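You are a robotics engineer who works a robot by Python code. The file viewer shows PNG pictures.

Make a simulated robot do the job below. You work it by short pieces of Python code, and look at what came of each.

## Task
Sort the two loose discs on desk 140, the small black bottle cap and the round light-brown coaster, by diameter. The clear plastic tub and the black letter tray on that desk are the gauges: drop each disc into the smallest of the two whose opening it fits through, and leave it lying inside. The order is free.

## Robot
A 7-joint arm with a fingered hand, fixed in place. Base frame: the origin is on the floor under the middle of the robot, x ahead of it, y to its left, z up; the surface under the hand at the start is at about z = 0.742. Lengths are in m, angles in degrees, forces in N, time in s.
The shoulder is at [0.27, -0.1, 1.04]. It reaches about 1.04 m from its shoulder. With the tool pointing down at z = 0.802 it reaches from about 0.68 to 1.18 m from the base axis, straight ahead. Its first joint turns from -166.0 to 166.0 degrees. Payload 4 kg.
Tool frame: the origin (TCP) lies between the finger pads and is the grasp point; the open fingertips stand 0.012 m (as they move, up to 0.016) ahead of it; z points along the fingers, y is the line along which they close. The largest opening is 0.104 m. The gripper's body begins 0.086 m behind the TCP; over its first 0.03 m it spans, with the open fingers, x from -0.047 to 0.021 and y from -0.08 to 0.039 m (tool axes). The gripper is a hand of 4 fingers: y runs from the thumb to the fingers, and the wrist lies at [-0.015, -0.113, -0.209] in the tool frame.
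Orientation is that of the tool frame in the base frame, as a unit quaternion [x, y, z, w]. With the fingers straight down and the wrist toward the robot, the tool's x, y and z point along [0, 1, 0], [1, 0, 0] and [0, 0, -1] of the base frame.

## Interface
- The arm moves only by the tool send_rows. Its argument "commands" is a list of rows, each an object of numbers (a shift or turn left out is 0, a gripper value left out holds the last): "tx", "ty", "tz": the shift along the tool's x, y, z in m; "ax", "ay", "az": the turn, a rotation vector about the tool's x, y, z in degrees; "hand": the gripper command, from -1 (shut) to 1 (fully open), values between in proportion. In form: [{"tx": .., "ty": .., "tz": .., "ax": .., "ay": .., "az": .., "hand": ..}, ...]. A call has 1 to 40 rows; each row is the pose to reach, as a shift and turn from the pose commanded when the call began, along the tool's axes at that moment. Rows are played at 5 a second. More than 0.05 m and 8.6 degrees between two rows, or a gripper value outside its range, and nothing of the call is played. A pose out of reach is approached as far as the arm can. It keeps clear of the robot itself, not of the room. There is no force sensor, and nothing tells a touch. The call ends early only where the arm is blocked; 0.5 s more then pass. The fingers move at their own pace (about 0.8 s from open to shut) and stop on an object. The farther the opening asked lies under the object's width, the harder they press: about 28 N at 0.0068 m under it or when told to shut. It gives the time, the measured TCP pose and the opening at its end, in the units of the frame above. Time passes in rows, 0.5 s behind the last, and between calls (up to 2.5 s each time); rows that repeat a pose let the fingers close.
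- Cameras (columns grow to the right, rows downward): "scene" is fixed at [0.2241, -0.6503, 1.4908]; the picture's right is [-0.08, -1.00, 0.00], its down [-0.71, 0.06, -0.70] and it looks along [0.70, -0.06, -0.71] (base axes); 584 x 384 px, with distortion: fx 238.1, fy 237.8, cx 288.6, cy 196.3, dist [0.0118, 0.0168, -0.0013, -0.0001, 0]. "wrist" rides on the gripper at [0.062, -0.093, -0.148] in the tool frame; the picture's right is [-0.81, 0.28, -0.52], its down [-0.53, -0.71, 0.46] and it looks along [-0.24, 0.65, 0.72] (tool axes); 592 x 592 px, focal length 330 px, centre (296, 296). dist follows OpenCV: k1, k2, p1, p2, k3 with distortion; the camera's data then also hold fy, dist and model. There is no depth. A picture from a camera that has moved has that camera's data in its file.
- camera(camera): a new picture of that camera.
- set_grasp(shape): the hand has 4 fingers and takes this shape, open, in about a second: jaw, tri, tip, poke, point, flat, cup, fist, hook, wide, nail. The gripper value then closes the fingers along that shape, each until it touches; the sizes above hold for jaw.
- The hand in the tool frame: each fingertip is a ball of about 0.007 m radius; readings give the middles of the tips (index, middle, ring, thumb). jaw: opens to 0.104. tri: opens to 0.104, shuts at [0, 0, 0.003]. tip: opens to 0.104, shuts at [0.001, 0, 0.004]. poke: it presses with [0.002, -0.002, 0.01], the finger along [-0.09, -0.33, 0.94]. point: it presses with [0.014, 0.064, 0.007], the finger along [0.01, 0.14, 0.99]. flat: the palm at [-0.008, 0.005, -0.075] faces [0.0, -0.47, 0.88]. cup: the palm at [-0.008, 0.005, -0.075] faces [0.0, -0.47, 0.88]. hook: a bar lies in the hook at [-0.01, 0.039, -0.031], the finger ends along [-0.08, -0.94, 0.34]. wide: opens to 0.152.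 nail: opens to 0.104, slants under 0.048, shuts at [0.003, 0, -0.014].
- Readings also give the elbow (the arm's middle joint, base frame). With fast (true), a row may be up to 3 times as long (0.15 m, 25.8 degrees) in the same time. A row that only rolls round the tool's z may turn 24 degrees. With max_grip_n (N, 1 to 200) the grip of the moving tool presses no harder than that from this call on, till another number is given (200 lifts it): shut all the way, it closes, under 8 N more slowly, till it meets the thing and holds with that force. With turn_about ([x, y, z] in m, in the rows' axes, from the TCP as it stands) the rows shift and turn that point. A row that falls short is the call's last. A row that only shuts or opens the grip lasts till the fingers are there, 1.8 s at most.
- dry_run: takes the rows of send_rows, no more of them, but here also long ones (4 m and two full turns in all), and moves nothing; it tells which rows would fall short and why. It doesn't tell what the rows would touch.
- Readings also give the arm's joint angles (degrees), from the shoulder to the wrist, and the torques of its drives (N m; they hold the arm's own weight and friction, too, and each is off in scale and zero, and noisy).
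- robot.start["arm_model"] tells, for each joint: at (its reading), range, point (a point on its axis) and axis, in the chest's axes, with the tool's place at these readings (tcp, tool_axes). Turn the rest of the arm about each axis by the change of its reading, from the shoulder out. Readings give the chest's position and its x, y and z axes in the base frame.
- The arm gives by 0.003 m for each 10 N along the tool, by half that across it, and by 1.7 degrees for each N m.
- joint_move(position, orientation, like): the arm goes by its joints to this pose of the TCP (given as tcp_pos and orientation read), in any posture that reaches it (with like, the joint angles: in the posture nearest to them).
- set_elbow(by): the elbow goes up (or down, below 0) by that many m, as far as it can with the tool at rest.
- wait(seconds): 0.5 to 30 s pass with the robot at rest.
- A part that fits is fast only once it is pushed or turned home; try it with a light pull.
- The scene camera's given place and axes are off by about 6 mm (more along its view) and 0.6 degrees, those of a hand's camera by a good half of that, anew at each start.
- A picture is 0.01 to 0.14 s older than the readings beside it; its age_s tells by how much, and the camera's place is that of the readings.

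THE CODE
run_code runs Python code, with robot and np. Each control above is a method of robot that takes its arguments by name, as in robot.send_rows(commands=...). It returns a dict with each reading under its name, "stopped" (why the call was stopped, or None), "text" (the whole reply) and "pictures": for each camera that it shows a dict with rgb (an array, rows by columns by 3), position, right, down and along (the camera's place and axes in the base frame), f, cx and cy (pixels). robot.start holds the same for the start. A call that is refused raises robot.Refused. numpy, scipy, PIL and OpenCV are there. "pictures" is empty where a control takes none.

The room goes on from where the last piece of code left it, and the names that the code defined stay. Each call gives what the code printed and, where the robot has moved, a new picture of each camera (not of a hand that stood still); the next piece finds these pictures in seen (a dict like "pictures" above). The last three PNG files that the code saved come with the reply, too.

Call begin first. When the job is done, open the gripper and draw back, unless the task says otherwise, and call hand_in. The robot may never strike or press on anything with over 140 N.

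Request:
begin()

```text
The code runs in /workdir/runs/start0.
time: 0.0
tcp_pos: [0.7157, -0.1822, 1.0271]
orientation: [0.707, 0.707, -0.001, -0.001]
width: 0.1036
shape: jaw
fingertips: [[0.0059, 0.0581, 0.0032], [-0.0117, 0.0589, 0.0045], [-0.028, 0.0591, 0.0004], [-0.0003, -0.0594, 0.0018]]
joint angles: [16.3, 0.1, 0.0, 132.8, 41.1, 14.8, -53.3]
joint torques: [-0.46, -10.93, 1.2, -7.96, 0.17, -0.44, -0.11]
elbow: [0.3067, -0.1119, 1.4629]
chest position: [0.2713, -0.0005, 1.0391]
chest axes: [[1.0, -0.0002, -0.0015], [0.0002, 1.0, 0.001], [0.0015, -0.001, 1.0]]
at 0 s; pictures: scene, wrist
```

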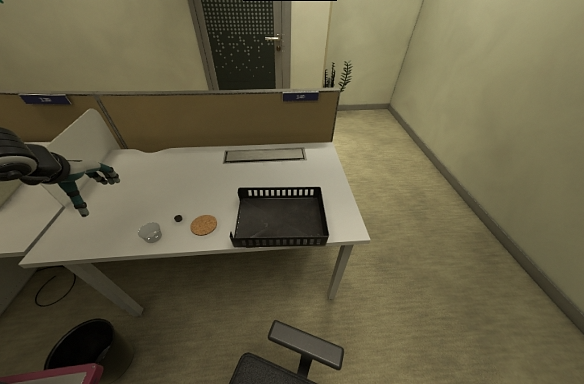

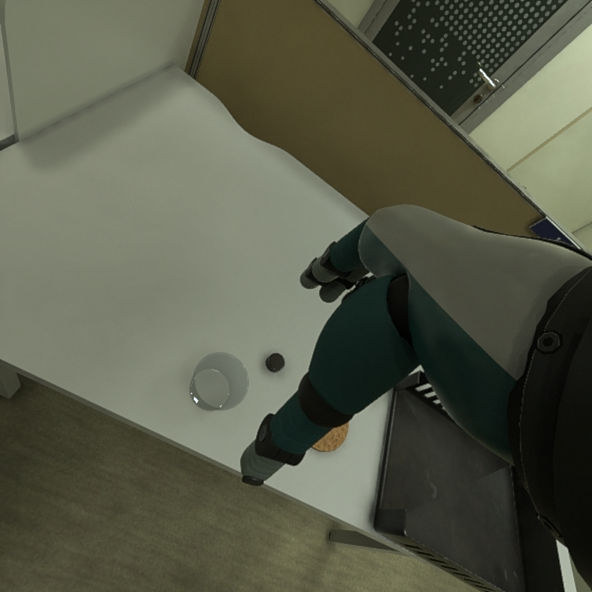

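```python
from PIL import Image
import cv2
s=robot.start
print(s.keys())
for k,p in s['pictures'].items():
    print(k,{a:(b if a!='rgb' else b.shape) for a,b in p.items()})
print(s['arm_model'])
def crop(p,box,sc,name):
    im=Image.fromarray(p['rgb']).crop(box)
    im=im.resize((int(im.width*sc),int(im.height*sc)),Image.BICUBIC)
    im.save(name)
crop(s['pictures']['scene'],(120,160,360,270),5,'a.png')
crop(s['pictures']['wrist'],(160,320,420,480),4,'b.png')
crop(s['pictures']['scene'],(0,70,360,130),4,'c.png')
```

```text
dict_keys(['stopped', 'text', 'time', 'tcp_pos', 'orientation', 'width', 'shape', 'fingertips', 'joint angles', 'joint torques', 'elbow', 'chest position', 'chest axes', 'pictures', 'arm_model'])
scene {'position': array([ 0.2241, -0.6503,  1.4908]), 'right': array([-0.0811, -0.9967,  0.    ]), 'down': array([-0.7109,  0.0578, -0.7009]), 'along': array([ 0.6986, -0.0568, -0.7133]), 'f': 238.1, 'cx': 288.6, 'cy': 196.3, 'fy': 237.8, 'dist': array([ 0.0118,  0.0168, -0.0013, -0.0001,  0.    ]), 'model': 'radial', 'age_s': 0.029, 'rgb': (384, 584, 3)}
wrist {'position': array([ 0.6229, -0.1193,  1.1728]), 'right': array([ 0.2741, -0.8104,  0.5178]), 'down': array([-0.7135, -0.5323, -0.4555]), 'along': array([ 0.6448, -0.2446, -0.7242]), 'f': 329.8, 'cx': 296.0, 'cy': 296.0, 'age_s': 0.026, 'rgb': (592, 592, 3)}
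{'at': [16.3, 0.07, -0.02, 132.76, 41.13, 14.8, -53.32], 'range': [[-164.0, 164.0], [-84.0, 118.0], [-147.0, 147.0], [2.0, 147.0], [-164.0, 164.0], [-115.0, 115.0], [-172.0, 172.0]], 'point': [[-0.0014, -0.0991, -0.1428], [-0.0016, -0.099, 0.0012], [-0.0016, -0.0989, 0.1284], [0.0367, -0.11, 0.4252], [0.1476, -0.1425, 0.373], [0.3278, -0.1954, 0.1995], [0.37, -0.1955, 0.1436]], 'axis': [[0.0015, -0.001, -1.0], [0.2807, 0.9598, -0.0005], [-0.0004, 0.0006, 1.0], [0.281, 0.9597, -0.0005], [0.7048, -0.2067, -0.6786], [0.6401, 0.5976, 0.4828], [0.6033, -0.0019, -0.7975]], 'slides': [False, False, False, False, False, False, False], 'tcp': [0.4417, -0.1808, -0.0096], 'tool_axes': [[0.0009, 1.0, -0.0017], [1.0, -0.0009, 0.0019], [0.0019, -0.0017, -1.0]]}
at 0 s; pictures: a.png, b.png, c.png
```

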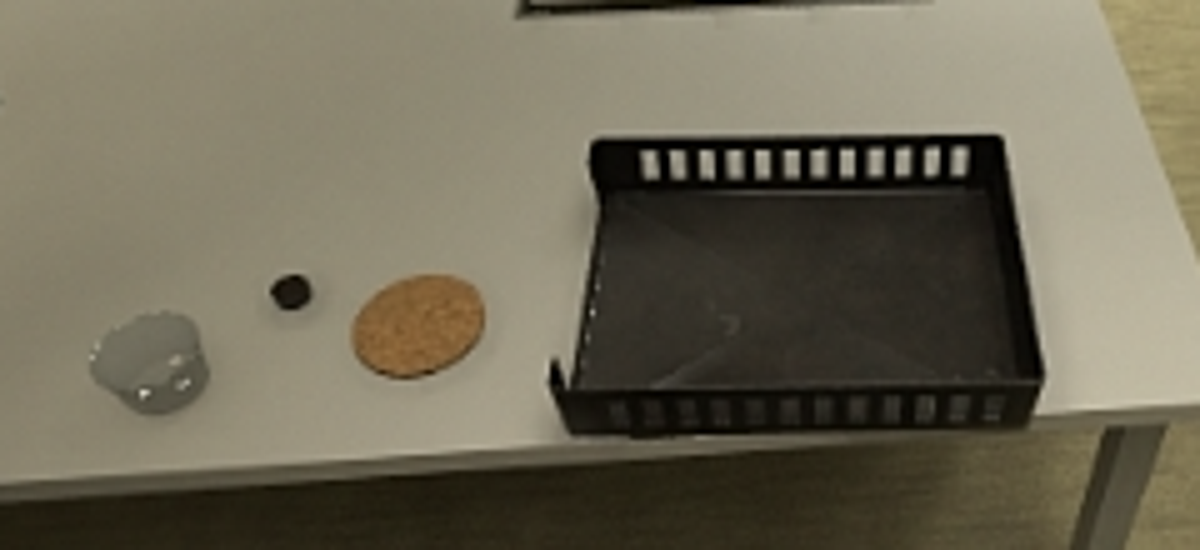

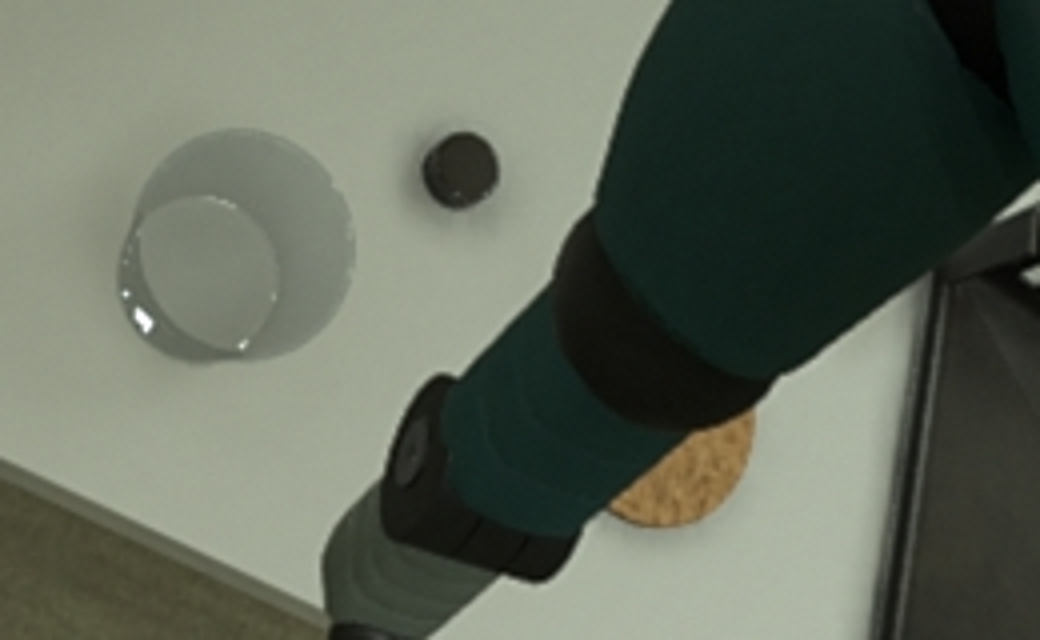

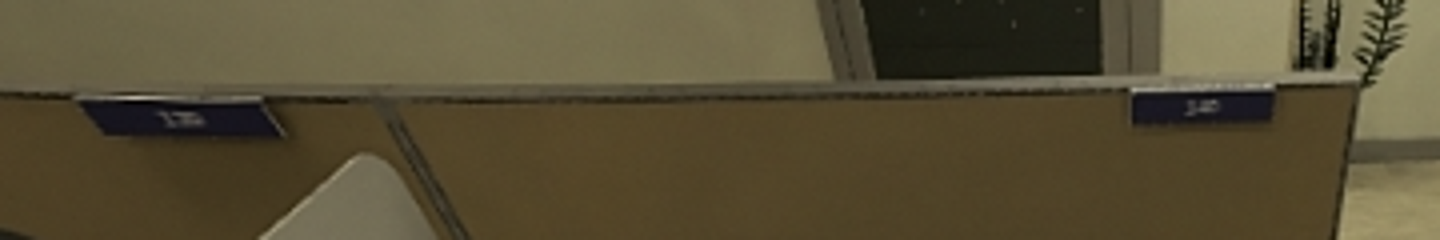

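```python
from scipy.spatial.transform import Rotation as R
def ray(p,u,v):
    if 'dist' in p:
        K=np.array([[p['f'],0,p['cx']],[0,p.get('fy',p['f']),p['cy']],[0,0,1]])
        x,y=cv2.undistortPoints(np.array([[[u,v]]],float),K,np.array(p['dist']))[0,0]
    else:
        x=(u-p['cx'])/p['f'];y=(v-p['cy'])/p['f']
    d=x*p['right']+y*p['down']+p['along']
    return np.array(p['position']),d/np.linalg.norm(d)
def onz(p,u,v,z):
    o,d=ray(p,u,v); return o+d*(z-o[2])/d[2]
def proj(p,X):
    X=np.atleast_2d(X)-p['position']
    c=np.stack([X@p['right'],X@p['down'],X@p['along']],1)
    K=np.array([[p['f'],0,p['cx']],[0,p.get('fy',p['f']),p['cy']],[0,0,1]])
    return cv2.projectPoints(c,np.zeros(3),np.zeros(3),K,np.array(p.get('dist',np.zeros(5)),float))[0][:,0]
def tri(rs):
    A=np.zeros((3,3));b=np.zeros(3)
    for o,d in rs:
        M=np.eye(3)-np.outer(d,d);A+=M;b+=M@o
    X=np.linalg.solve(A,b)
    return X,[np.linalg.norm(np.cross(X-o,d)) for o,d in rs]
np.set_printoptions(precision=4,suppress=True)
S0=s['pictures']['scene'];W0=s['pictures']['wrist']
def sc(u,v): return 120+u/5-.5,160+v/5-.5
def wc(u,v): return 160+u/4-.5,320+v/4-.5
print('cap',tri([ray(S0,*sc(292,291)),ray(W0,*wc(461,170))]))
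print('tub rim',tri([ray(S0,*sc(146,353)),ray(W0,*wc(245,243))]))
print('tub bot',tri([ray(S0,*sc(165,380)),ray(W0,*wc(198,279))]))
for n,uv in dict(cl=(352,335),cr=(486,316),ct=(430,274),cb=(405,376),cc=(419,325),t1=(573,433),t2=(1028,428),t3=(606,193),t4=(990,190),e1=(0,487),e2=(1190,405)).items():
    print(n,onz(S0,*sc(*uv),0.745))
for n,uv in dict(a=(136,235),b=(356,243),c=(240,128),d=(250,360)).items(): print(n,onz(W0,*wc(*uv),0.79))
for n,uv in dict(a=(422,170),b=(499,170),c=(461,131),d=(461,210)).items(): print(n,onz(W0,*wc(*uv),0.75))
for n,uv in dict(a=(0,460),b=(330,615)).items(): print(n,onz(W0,*wc(*uv),0.742))
```

```text
cap (array([ 0.8575, -0.2643,  0.7603]), [np.float64(0.0007170542243613636), np.float64(0.0007170542243611006)])
tub rim (array([ 0.7776, -0.195 ,  0.7969]), [np.float64(0.0021659647091607217), np.float64(0.0021659647091609767)])
tub bot (array([ 0.7762, -0.1943,  0.7628]), [np.float64(0.0003376182666839178), np.float64(0.00033761826668386594)])
cl [ 0.8208 -0.3132  0.745 ]
cr [ 0.8313 -0.4144  0.745 ]
ct [ 0.879  -0.3634  0.745 ]
cb [ 0.7781 -0.361   0.745 ]
cc [ 0.8265 -0.3633  0.745 ]
t1 [ 0.7169 -0.4914  0.745 ]
t2 [ 0.6942 -0.8223  0.745 ]
t3 [ 0.9604 -0.5008  0.745 ]
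t4 [ 0.9369 -0.8349  0.745 ]
e1 [ 0.7065 -0.0994  0.745 ]
e2 [ 0.7042 -0.9458  0.745 ]
a [ 0.7692 -0.1674  0.79  ]
b [ 0.7999 -0.2297  0.79  ]
c [ 0.8146 -0.1801  0.79  ]
d [ 0.7526 -0.2137  0.79  ]
a [ 0.8559 -0.2538  0.75  ]
b [ 0.8725 -0.2827  0.75  ]
c [ 0.8788 -0.2626  0.75  ]
d [ 0.8497 -0.2737  0.75  ]
a [ 0.7113 -0.1699  0.742 ]
b [ 0.7114 -0.282   0.742 ]
at 0 s; pictures: none, as the robot has not moved
```

```python
last=dict(s)
cmd={'p':np.array(s['tcp_pos']),'R':R.from_quat(s['orientation'])}
Rdown=R.from_matrix(np.array([[0,1,0],[1,0,0],[0,0,-1.]]).T)
def show(r):
    print({k:r.get(k) for k in ['stopped','time','tcp_pos','orientation','width','joint angles','joint torques']})
def mkrows(p0,R0,wps,step=0.03,ang=6):
    rows=[];pa,Ra=p0,R0
    for (p1,R1,h) in wps:
        p1=np.array(p1,float)
        rv=(Ra.inv()*R1).as_rotvec()
        n=max(1,int(np.ceil(np.linalg.norm(p1-pa)/step-1e-6)),int(np.ceil(np.degrees(np.linalg.norm(rv))/ang-1e-6)))
        for i in range(1,n+1):
            p=pa+(p1-pa)*i/n; Ri=Ra*R.from_rotvec(rv*i/n)
            t=R0.inv().apply(p-p0); a=np.degrees((R0.inv()*Ri).as_rotvec())
            row=dict(tx=t[0],ty=t[1],tz=t[2],ax=a[0],ay=a[1],az=a[2])
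            if h is not None: row['hand']=h
            rows.append({k:float(v) for k,v in row.items()})
        pa,Ra=p1,R1
    return rows
def go(p,Rn=None,hand=None,step=0.03,ang=6,quiet=False,**kw):
    global last
    Rn=cmd['R'] if Rn is None else Rn
    rows=mkrows(cmd['p'],cmd['R'],[(p,Rn,hand)],step,ang)
    r=robot.send_rows(commands=rows,**kw)
    last=r
    err=np.array(r['tcp_pos'])-np.array(p)
    if r['stopped']:
        print('STOPPED',r['text']); cmd['p']=np.array(r['tcp_pos']);cmd['R']=R.from_quat(r['orientation'])
    else:
        cmd['p']=np.array(p,float);cmd['R']=Rn
    if not quiet:
        print('tcp',r['tcp_pos'],'err',err,'roterr',np.degrees((R.from_quat(r['orientation'])*Rn.inv()).as_rotvec()).round(2),'w',r['width'],'q',r['joint angles'],'tq',r['joint torques'])
    return r
def dry(p,Rn):
    rows=mkrows(cmd['p'],cmd['R'],[(p,Rn,None)],0.05,8)
    return robot.dry_run(commands=rows)['text']
def yaw(a): return R.from_euler('z',a,degrees=True)*Rdown
views=[]
def snap():
    r=robot.camera(camera='wrist'); p=r['pictures']['wrist']; views.append(p); return p
r=go([0.72,-0.30,0.95],Rdown)
print(r['text'])
p=snap()
```

```text
tcp [0.7177, -0.2986, 0.9498] err [-0.0023  0.0014 -0.0002] roterr [0.16 0.16 0.  ] w 0.1036 q [31.5, 14.0, -1.2, 129.9, 79.5, 19.5, -105.8] tq [-0.89, -16.75, 1.11, -7.1, 0.29, 0.34, -0.03]
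time: 2.3
tcp_pos: [0.7177, -0.2986, 0.9498]
orientation: [0.707, 0.707, 0.0, -0.002]
width: 0.1036
shape: jaw
fingertips: [[0.0059, 0.0581, 0.0032], [-0.0117, 0.0589, 0.0045], [-0.028, 0.0591, 0.0004], [-0.0003, -0.0594, 0.0018]]
joint angles: [31.5, 14.0, -1.2, 129.9, 79.5, 19.5, -105.8]
joint torques: [-0.89, -16.75, 1.11, -7.1, 0.29, 0.34, -0.03]
elbow: [0.3926, -0.1738, 1.4395]
joints allow a turn about the tool's z of: [20.0, -210.0]
chest position: [0.2714, -0.0007, 1.0391]
chest axes: [[1.0, -0.0001, -0.0016], [0.0001, 1.0, 0.0013], [0.0016, -0.0013, 1.0]]
at 2 s; pictures: scene, wrist
```

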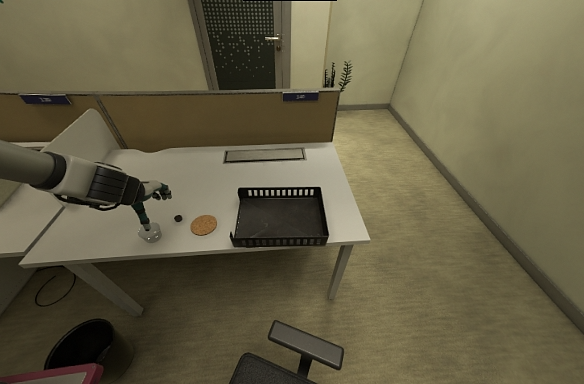

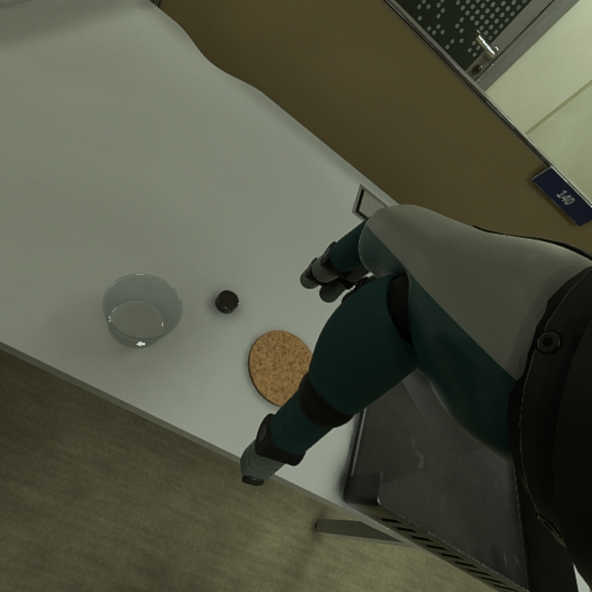

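```python
go([0.74,-0.39,0.90]); p=snap(); Image.fromarray(p['rgb']).resize((1184,1184),Image.BICUBIC).save('a.png')
go([0.83,-0.40,0.90]); p=snap(); Image.fromarray(p['rgb']).resize((1184,1184),Image.BICUBIC).save('b.png')
go([0.83,-0.28,0.88]); p=snap(); Image.fromarray(p['rgb']).resize((1184,1184),Image.BICUBIC).save('c.png')
```

```text
tcp [0.7386, -0.3888, 0.8997] err [-0.0014  0.0012 -0.0003] roterr [0.08 0.24 0.  ] w 0.1036 q [37.9, 26.3, -3.3, 120.0, 81.8, 24.7, -114.7] tq [-0.71, -21.29, 1.39, -6.38, 0.39, 0.29, -0.11]
tcp [0.8288, -0.4004, 0.9028] err [-0.0012 -0.0004  0.0028] roterr [0.08 0.24 0.  ] w 0.1037 q [30.6, 33.5, -6.1, 105.7, 70.2, 24.9, -96.3] tq [-0.32, -24.85, 0.87, -7.52, 0.41, 0.1, -0.09]
tcp [0.8294, -0.2791, 0.8821] err [-0.0006  0.0009  0.0021] roterr [0.   0.16 0.  ] w 0.1037 q [26.9, 29.9, 4.2, 117.2, 97.2, 12.0, -117.6] tq [-0.74, -23.17, 1.85, -6.3, 0.18, 0.49, -0.11]
at 6 s; pictures: scene, wrist, a.png, b.png, c.png
```

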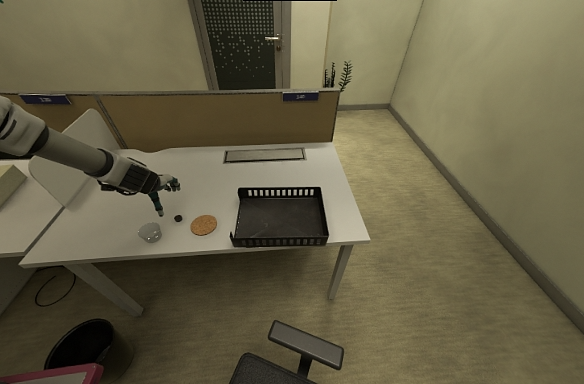

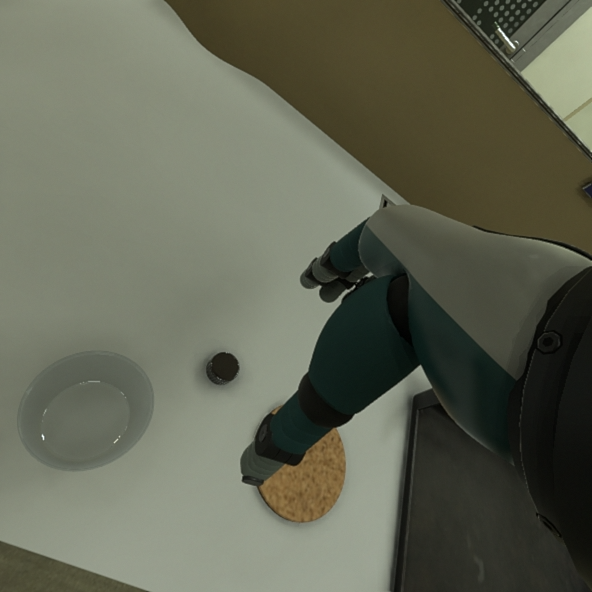

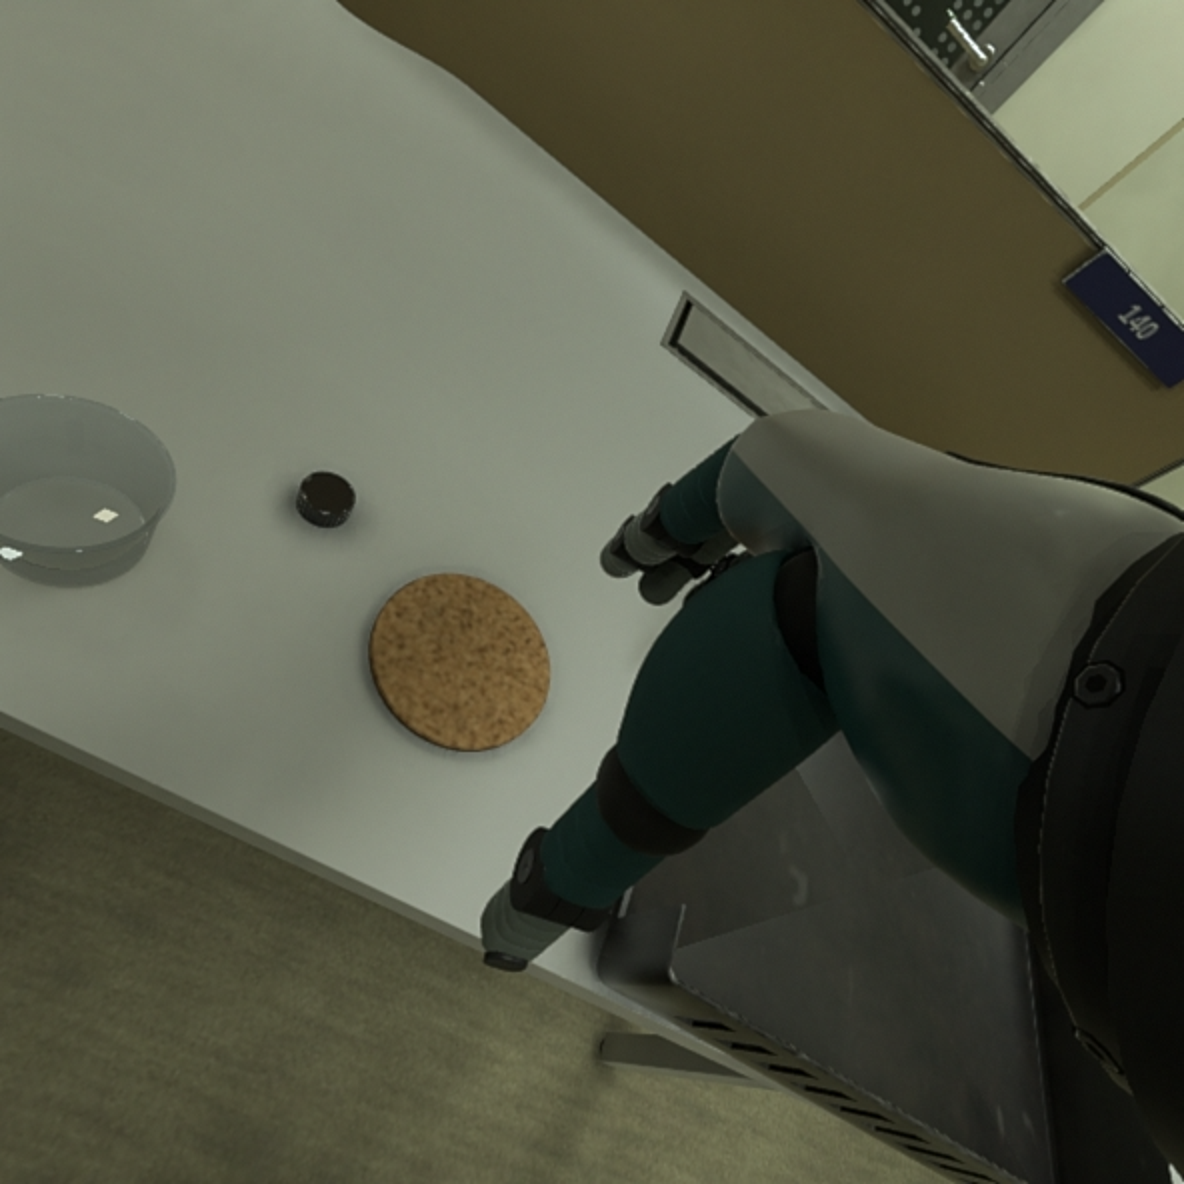

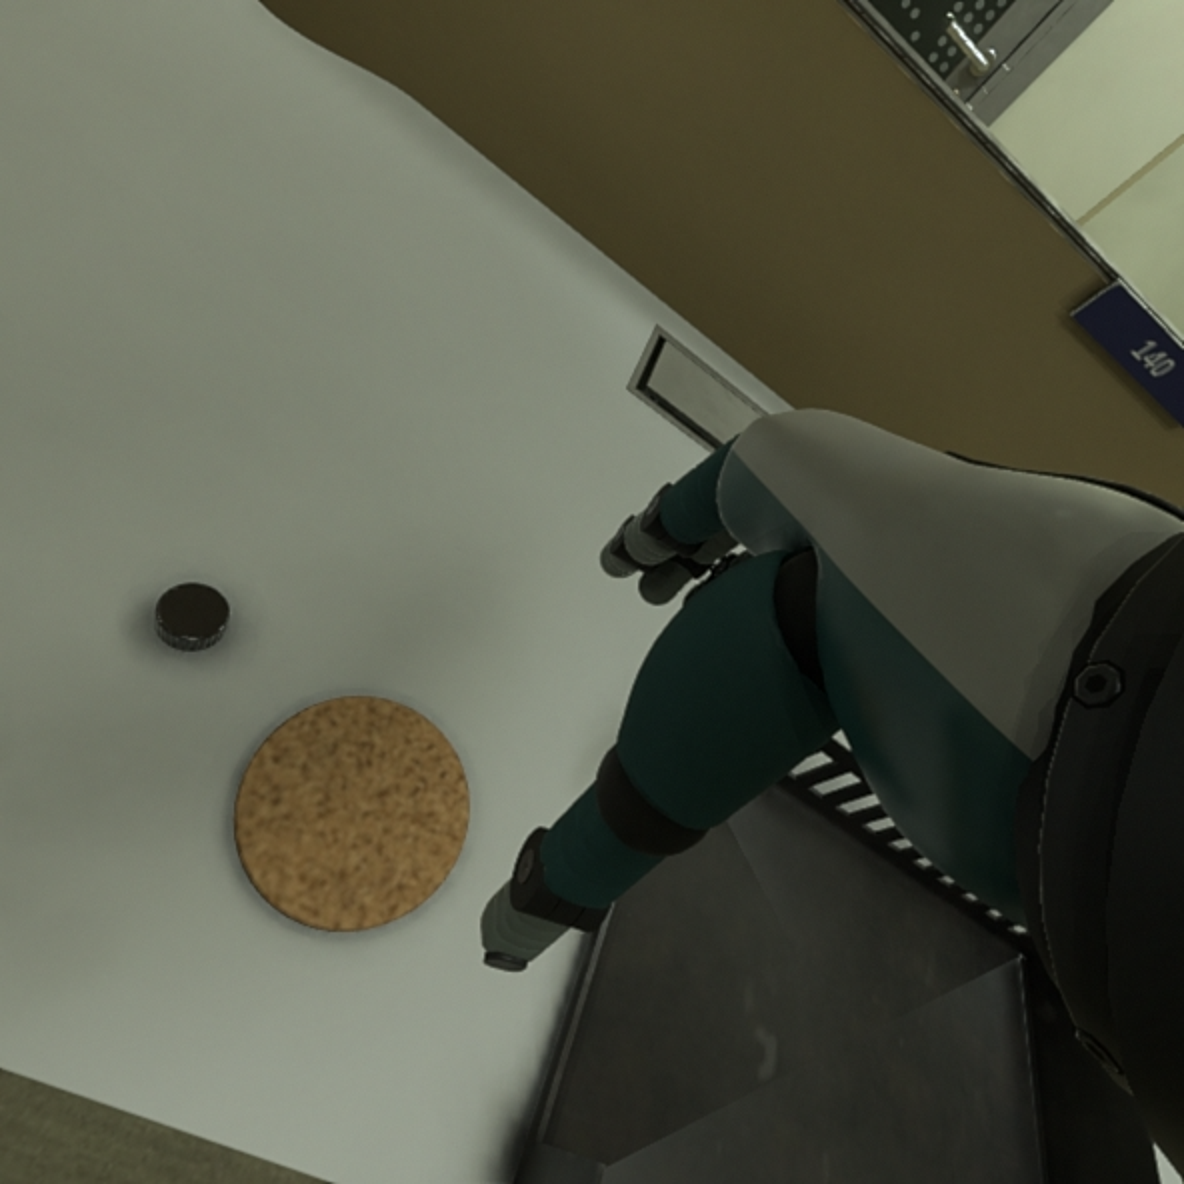

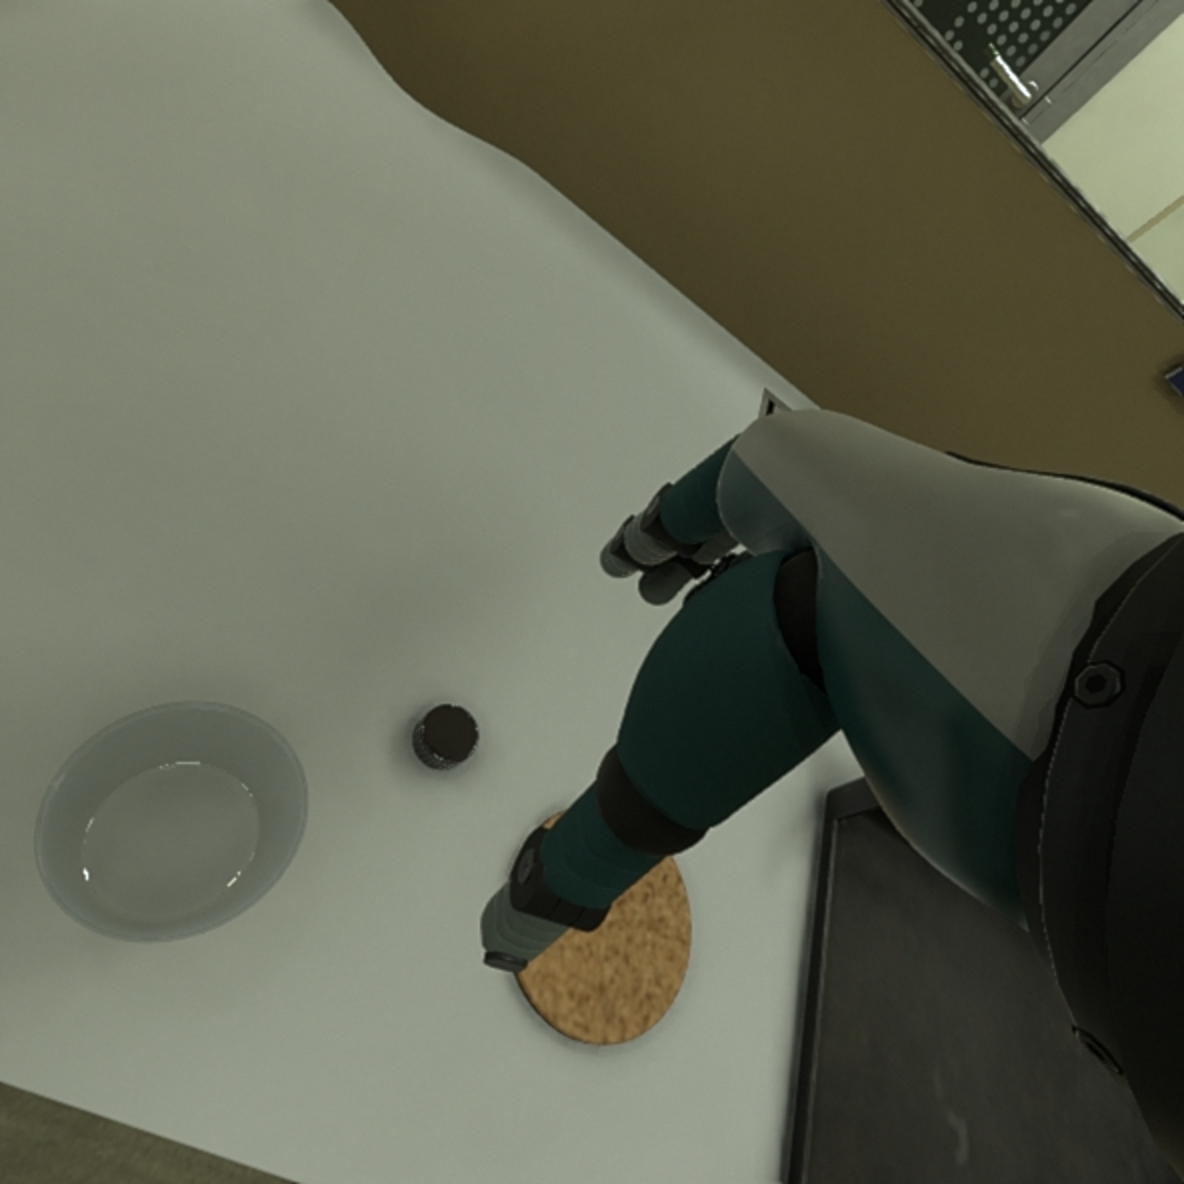

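```python
from scipy.optimize import least_squares
def h(u,v): return u/2-.25,v/2-.25
V=views
print('cap top',tri([ray(V[1],*h(326,492)),ray(V[2],*h(193,611)),ray(V[3],*h(449,731)),ray(V[0],228,299)]))
# coaster contours
def coaster_pts(p):
    im=p['rgb'].astype(float)
    im4=cv2.resize(im,None,fx=4,fy=4,interpolation=cv2.INTER_CUBIC)
    m=((im4[...,0]-im4[...,2]>42)&(im4[...,0]>im4[...,1]*1.17)).astype(np.uint8)
    m=cv2.morphologyEx(m,cv2.MORPH_CLOSE,np.ones((9,9),np.uint8))
    cs,_=cv2.findContours(m,cv2.RETR_EXTERNAL,cv2.CHAIN_APPROX_NONE)
    c=max(cs,key=cv2.contourArea)[:,0]
    return (c+.5)/4-.5
C=[(V[i],coaster_pts(V[i])[::10]) for i in (1,2)]
def fitc(C,x0,fixz=None):
    def res(x):
        out=[]
        for p,pts in C:
            P=np.array([onz(p,u,v,x[2] if fixz is None else fixz) for u,v in pts])
            out+=list(np.hypot(P[:,0]-x[0],P[:,1]-x[1])-x[3])
        return np.array(out)
    r=least_squares(res,x0,loss='soft_l1',f_scale=0.001)
    return r.x,np.std(r.fun)
print('coaster',fitc(C,[0.82,-0.36,0.75,0.05]))
T=[(V[3],[h(*a) for a in [(35,840),(45,790),(100,728),(190,701),(260,720),(308,800),(290,865),(230,922),(150,941),(80,920)]]),
   (V[1],[h(*a) for a in [(40,394),(100,402),(150,430),(176,480),(160,515),(110,543),(50,550)]]),
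   (W0,[wc(*a) for a in [(240,128),(356,243),(320,170),(150,180),(320,328),(250,360)]])]
print('tub rim',fitc(T,[0.78,-0.2,0.79,0.04]))
Tb=[(V[3],[h(*a) for a in [(185,762),(85,870),(235,882),(258,820),(100,805)]]),
   (V[1],[h(*a) for a in [(60,477),(120,490),(10,488)]]),
   (W0,[wc(*a) for a in [(220,199),(277,290),(243,346),(135,235)]])]
print('tub bot',fitc(Tb,[0.78,-0.2,0.75,0.03]))
print('hatch',tri([ray(V[1],*h(685,291)),ray(V[2],*h(658,324)),ray(V[3],*h(766,388))]))
print('hatch2',tri([ray(V[1],*h(661,344)),ray(V[2],*h(627,387)),ray(V[0],352.5,210)]))
for i,(a,b) in {1:((290,460),(365,535)),2:((150,575),(235,660)),3:((405,695),(490,780))}.items():
    crop(V[i],(a[0]//2,a[1]//2,a[0]//2+44,a[1]//2+44),14,f'{"abc"[i-1]}.png')
```

```text
cap top (array([ 0.8663, -0.2697,  0.7513]), [np.float64(0.00029710836997633893), np.float64(0.0005051342381114442), np.float64(0.0010493852127384479), np.float64(0.0010894532757643278)])
coaster (array([ 0.8297, -0.3748,  0.7428,  0.0492]), np.float64(0.0004658894886782771))
tub rim (array([ 0.7853, -0.1998,  0.7853,  0.0356]), np.float64(0.0008432368642621954))
tub bot (array([ 0.7857, -0.1995,  0.7422,  0.0264]), np.float64(0.0006148643012567259))
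hatch (array([ 1.3394, -0.4049,  0.741 ]), [np.float64(0.000998339857750115), np.float64(0.0019050681456728215), np.float64(0.0013653770177657148)])
hatch2 (array([ 1.242 , -0.4065,  0.731 ]), [np.float64(0.0015351832059899385), np.float64(0.001625300185214611), np.float64(0.0017074725911373596)])
at 6 s; pictures: a.png, b.png, c.png
```

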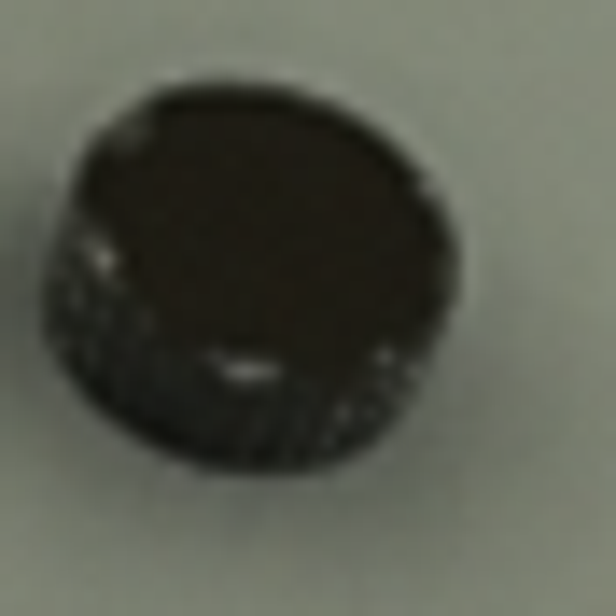

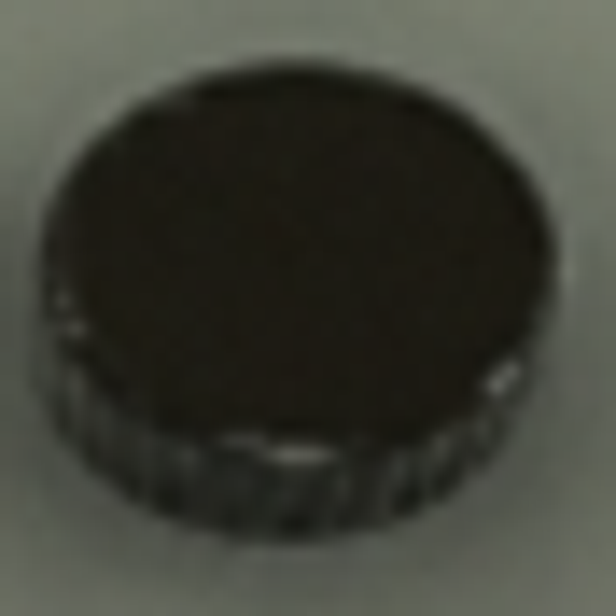

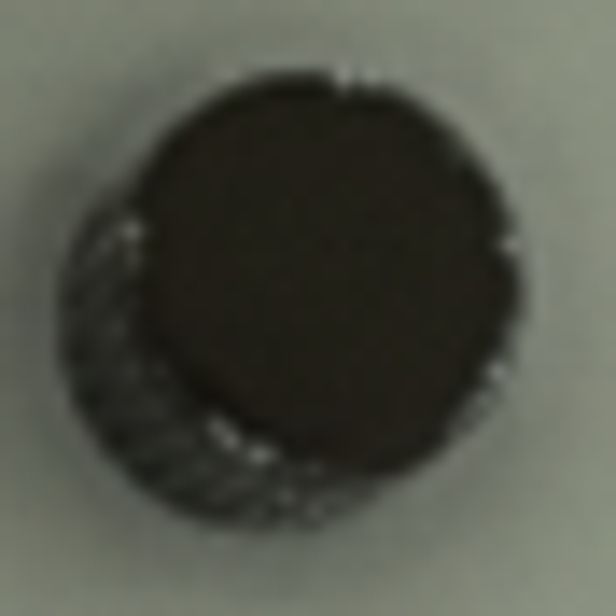

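```python
off={1:(145,230),2:(75,287),3:(202,347)}
def cc(i,u,v): return off[i][0]+u/14-.5,off[i][1]+v/14-.5
CT=[(V[1],[cc(1,*a) for a in [(230,80),(390,140),(458,260),(390,355),(245,372),(100,255),(75,190),(130,110)]]),
    (V[2],[cc(2,*a) for a in [(300,60),(480,130),(558,260),(505,380),(300,452),(70,325),(45,250),(130,120)]]),
    (V[3],[cc(3,*a) for a in [(310,70),(450,130),(522,280),(495,375),(370,475),(260,452),(135,235),(190,120)]])]
xc,_=fitc(CT,[0.866,-0.27,0.751,0.014]);print(xc,_)
for z in (0.736,0.739,0.742):
    P=np.array([onz(V[i],*cc(i,*a),z) for i,a in [(1,(250,478)),(1,(100,405)),(2,(290,545)),(2,(120,485)),(3,(60,330)),(3,(120,465)),(3,(260,530))]])
    print(z,np.hypot(*(P[:,:2]-xc[:2]).T))
go([0.86,-0.28,0.88])
for sh in ('tip','nail'):
    r=robot.set_grasp(shape=sh);print(sh,r['width'],r['fingertips'])
    for hh in (0.0,-0.2,-0.45,1):
        r=go(cmd['p'],hand=hh,quiet=True);print(hh,r['width'],r['fingertips'])
```

```text
[ 0.8654 -0.2708  0.7537  0.0131] 0.0006541675977225687
0.736 [0.0109 0.01   0.0107 0.011  0.0125 0.0123 0.0131]
0.739 [0.0127 0.0117 0.012  0.0118 0.0135 0.0136 0.0138]
0.742 [0.0146 0.0135 0.0133 0.0128 0.0146 0.0149 0.0147]
tcp [0.8581, -0.2779, 0.8814] err [-0.0019  0.0021  0.0014] roterr [ 0.08 -0.08  0.  ] w 0.1037 q [26.1, 32.4, 5.0, 112.5, 87.9, 10.9, -107.1] tq [-0.81, -24.5, 2.08, -6.47, 0.02, 0.19, 0.02]
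tip 0.0978 [[0.0005, 0.0576, 0.0022], [-0.0096, -0.0036, -0.0421], [-0.0251, -0.0075, -0.0519], [-0.0003, -0.0594, 0.0018]]
0.0 0.0514 [[0.0008, 0.0332, 0.0046], [-0.0092, -0.0036, -0.046], [-0.0245, -0.0068, -0.0554], [0.0001, -0.0338, 0.0031]]
-0.2 0.038 [[-0.0004, 0.0266, 0.0044], [-0.0092, -0.0036, -0.046], [-0.0245, -0.0068, -0.0554], [-0.0006, -0.028, 0.0026]]
-0.45 0.0284 [[-0.0001, 0.0224, 0.004], [-0.0092, -0.0036, -0.046], [-0.0245, -0.0068, -0.0554], [0.0, -0.0221, 0.0036]]
1 0.1021 [[0.0002, 0.0569, 0.0025], [-0.0092, -0.0036, -0.046], [-0.0245, -0.0068, -0.0554], [-0.0001, -0.0592, 0.0018]]
nail 0.1021 [[0.0002, 0.0569, 0.0025], [-0.0092, -0.0036, -0.046], [-0.0245, -0.0068, -0.0554], [-0.0001, -0.0592, 0.0018]]
0.0 0.0534 [[-0.0002, 0.0324, -0.0101], [-0.0092, -0.0036, -0.046], [-0.0245, -0.0068, -0.0554], [0.0012, -0.0337, -0.0123]]
-0.2 0.0412 [[0.0003, 0.0268, -0.0144], [-0.0092, -0.0036, -0.046], [-0.0245, -0.0068, -0.0554], [0.0013, -0.0289, -0.0156]]
-0.45 0.0299 [[0.0024, 0.0226, -0.0146], [-0.0092, -0.0036, -0.046], [-0.0247, -0.0074, -0.0561], [0.0019, -0.0223, -0.0153]]
1 0.1029 [[0.0009, 0.0596, 0.002], [-0.0092, -0.0036, -0.046], [-0.0247, -0.0074, -0.0561], [-0.0001, -0.0602, 0.0019]]
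at 18 s; pictures: scene, wrist
```

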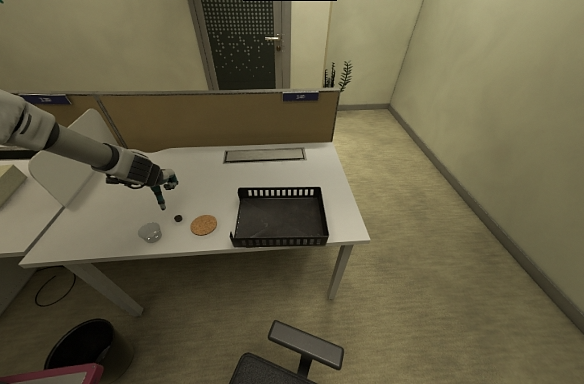

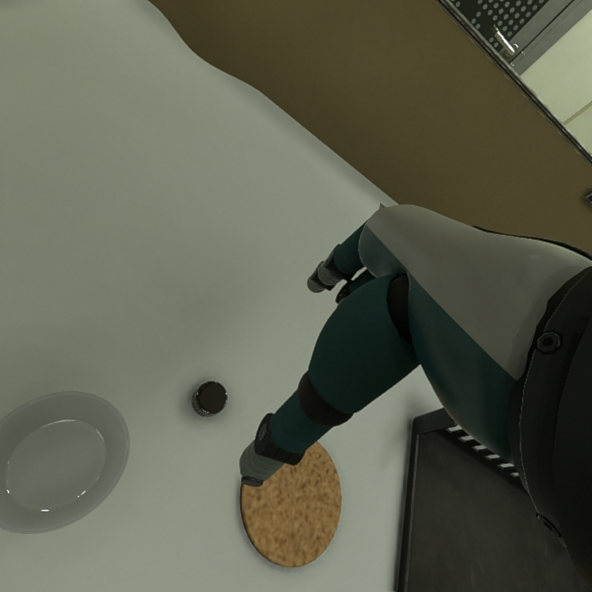

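```python
robot.set_grasp(shape='tip')
go([0.866,-0.2703,0.83],hand=-0.05)
r=go([0.866,-0.2703,0.785],step=0.012)
r=robot.wait(seconds=0.5)
def tips(r):
    return np.array(r['tcp_pos'])+R.from_quat(r['orientation']).apply(np.array(r['fingertips']))
def overlay(p,r,circles=(),box=(150,200,400,500),sc=4,name='a.png'):
    im=np.array(Image.fromarray(p['rgb']).crop(box).resize(((box[2]-box[0])*sc,(box[3]-box[1])*sc),Image.BICUBIC))
    im=np.clip(255*(im/255.)**0.7,0,255).astype(np.uint8)
    f=lambda uv:(int((uv[0]+.5-box[0])*sc),int((uv[1]+.5-box[1])*sc))
    for t in tips(r):
        uv=proj(p,t)[0]; d=(t-p['position'])@p['along']
        cv2.circle(im,f(uv),int(0.007*p['f']/d*sc),(255,0,0),1)
    for (x,y,z,rad) in circles:
        a=np.linspace(0,2*np.pi,60)
        for uv in proj(p,np.stack([x+rad*np.cos(a),y+rad*np.sin(a),z+0*a],1)): cv2.circle(im,f(uv),1,(0,255,255),-1)
    Image.fromarray(im).save(name)
p=snap(); print(r['tcp_pos'],tips(r),r['width'])
overlay(p,r,[(0.866,-0.2703,0.752,0.0135)])
```

```text
tcp [0.865, -0.2689, 0.8311] err [-0.001   0.0014  0.0011] roterr [ 0.08 -0.24 -0.16] w 0.0605 q [20.3, 38.0, -0.8, 112.3, 114.0, 14.1, -131.1] tq [-1.09, -25.34, 1.28, -6.01, 0.24, 0.63, -0.1]
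tcp [0.8664, -0.269, 0.7863] err [0.0004 0.0013 0.0013] roterr [ 0.08 -0.24 -0.16] w 0.0481 q [14.6, 43.4, -8.1, 112.0, 123.5, 20.1, -138.2] tq [-0.8, -26.58, 0.33, -5.55, 0.26, 0.6, -0.13]
[0.8664, -0.2688, 0.7865] [[ 0.8976 -0.2687  0.7818]
 [ 0.8626 -0.2781  0.8325]
 [ 0.8597 -0.2946  0.8416]
 [ 0.834  -0.2684  0.7837]] 0.0481
at 22 s; pictures: scene, wrist, a.png
```

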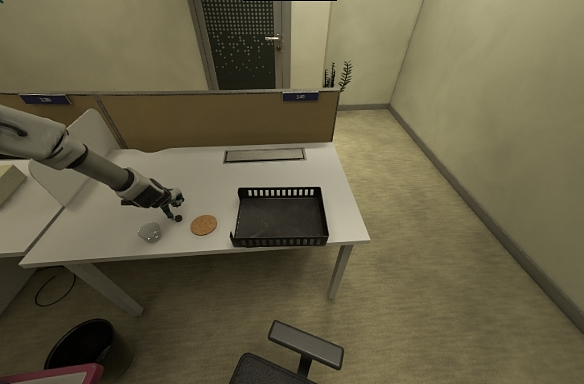

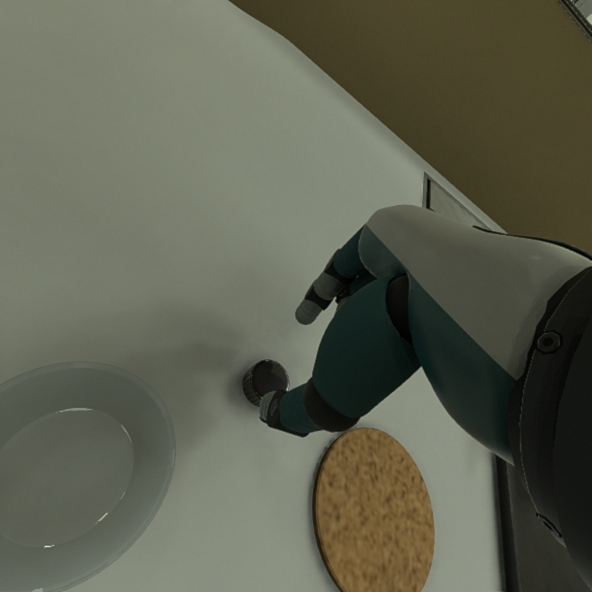

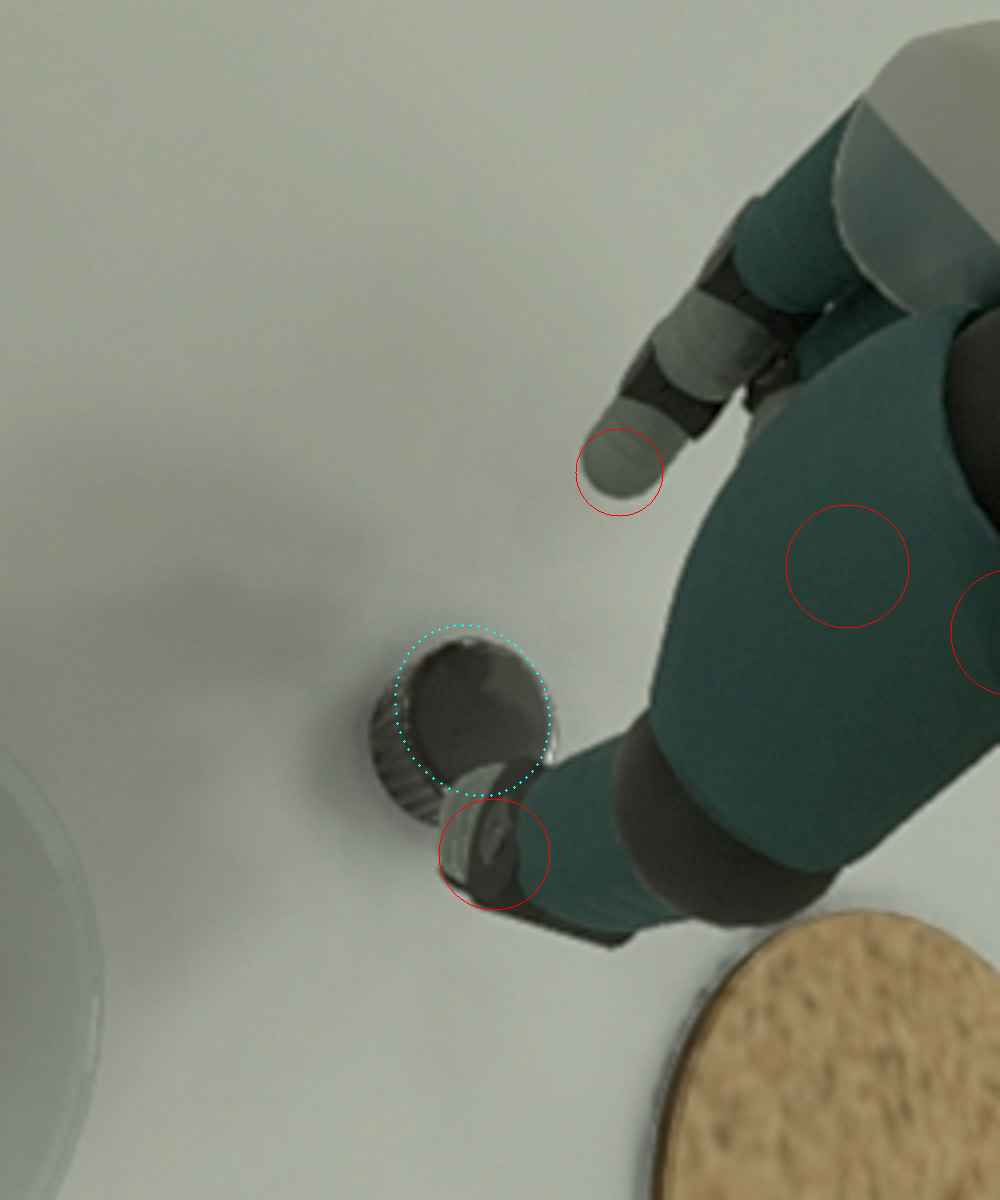

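```python
p5=p;r5=r
def oc(u,v,box=(150,200),sc=4): return box[0]+u/sc-.5,box[1]+v/sc-.5
CT2=CT+[(p5,[oc(*a) for a in [(470,636),(520,655),(550,695),(558,735),(400,700),(415,660),(408,750),(435,785)]])]
print(fitc(CT2,[0.866,-0.27,0.751,0.014]))
print(fitc(CT2[-2:],[0.866,-0.27,0.751,0.014]))
print(fitc(CT2[-1:],[0.866,-0.27,0.751,0.014],0.752),fitc(CT2[-1:],[0.866,-0.27,0.751,0.014],0.754))
crop(p5,(230,280,350,440),7,'a.png')
im=np.array(Image.open('a.png'));Image.fromarray((255*(im/255.)**0.6).astype(np.uint8)).save('a.png')
# open-hand tips in an earlier view
rr=dict(tcp_pos=[0.8294,-0.2791,0.8821],orientation=(R.from_rotvec(np.radians([0,0.16,0]))*Rdown).as_quat(),fingertips=s['fingertips'])
overlay(V[3],rr,[],box=(200,230,400,510),sc=4,name='b.png')
```

```text
(array([ 0.8649, -0.2709,  0.7539,  0.0132]), np.float64(0.0006939027775484581))
(array([ 0.8622, -0.2698,  0.7577,  0.013 ]), np.float64(0.0003115554156612598))
(array([ 0.8649, -0.2719,  0.751 ,  0.0137]), np.float64(0.0002142847404007511)) (array([ 0.8639, -0.2712,  0.7493,  0.0136]), np.float64(0.0002119295955644948))
at 22 s; pictures: a.png, b.png
```

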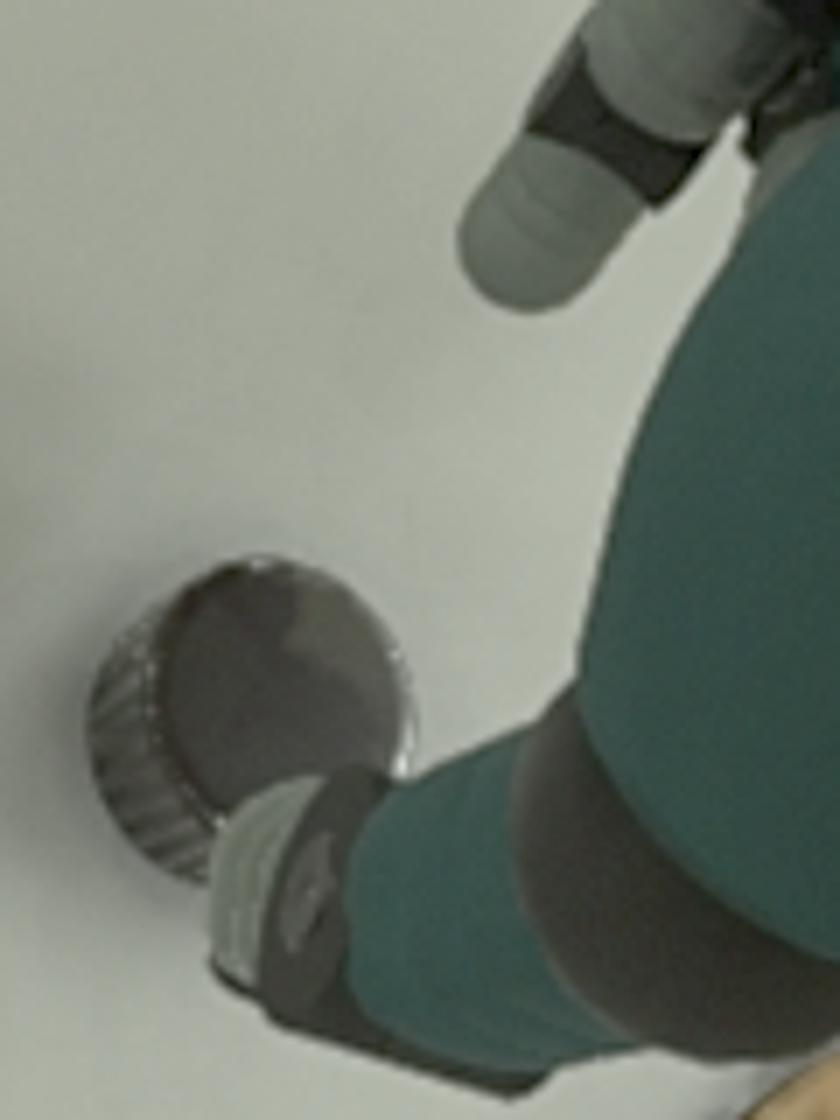

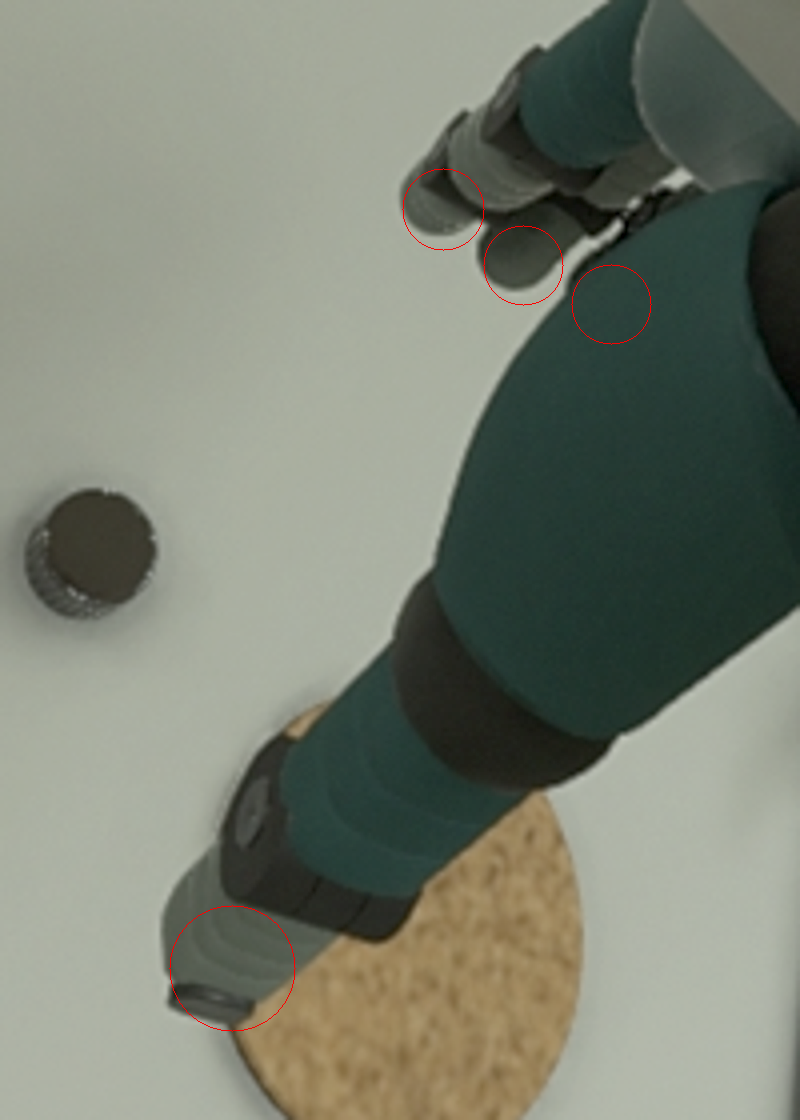

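```python
def corr(p,c):
    q=dict(p); A=np.stack([p['right'],p['down'],p['along']],1)
    q['position']=p['position']+A@c[:3]
    B=A@R.from_rotvec(c[3:6]).as_matrix()
    q['right'],q['down'],q['along']=B.T
    return q
tipobs=[(p5,tips(r5)[0],oc(623,457)),(V[3],tips(rr)[0],oc(440,197,(200,230))),(V[3],tips(rr)[1],oc(517,251,(200,230))),(V[3],tips(rr)[3],oc(223,950,(200,230)))]
def circres(Cs,x,c):
    out=[]
    for p_,pts in Cs:
        q=corr(p_,c)
        P=np.array([onz(q,u,v,x[2]) for u,v in pts])
        out+=list((np.hypot(P[:,0]-x[0],P[:,1]-x[1])-x[3])/0.0006/np.sqrt(max(1,len(pts)/6)))
    return out
def res(x):
    c=x[:6]
    out=list(c[:3]/0.003)+list(c[3:]/np.radians(0.3))
    for p_,X,uv in tipobs: out+=list((proj(corr(p_,c),X)[0]-uv)/1.0)
    out+=circres(CT2,x[6:10],c)+circres([(a,b[::4]) for a,b in C],x[10:14],c)+circres(T,x[14:18],c)+circres(Tb,np.r_[x[14:16],x[18:20]],c)
    return np.array(out)
sol=least_squares(res,np.r_[np.zeros(6),0.865,-0.271,0.754,0.013,0.83,-0.375,0.743,0.049,0.785,-0.2,0.785,0.036,0.742,0.026],x_scale=0.001)
x=sol.x;cam_c=x[:6];print(x[:3],np.degrees(x[3:6]),'\ncap',x[6:10],'\ncoaster',x[10:14],'\ntub',x[14:],np.std(sol.fun),sol.fun[6:14])
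```

```text
[0.0002 0.0011 0.0003] [-0.3191  0.0677 -0.4741] 
cap [ 0.8632 -0.2736  0.7517  0.0132] 
coaster [ 0.8276 -0.3779  0.7412  0.0492] 
tub [ 0.7831 -0.2028  0.7834  0.0355  0.7404  0.0264] 0.6205521855719277 [-1.7038  0.2353  0.5042 -0.3901  0.9655  0.4266  0.2568 -0.1318]
at 22 s; pictures: none, as the robot has not moved
```

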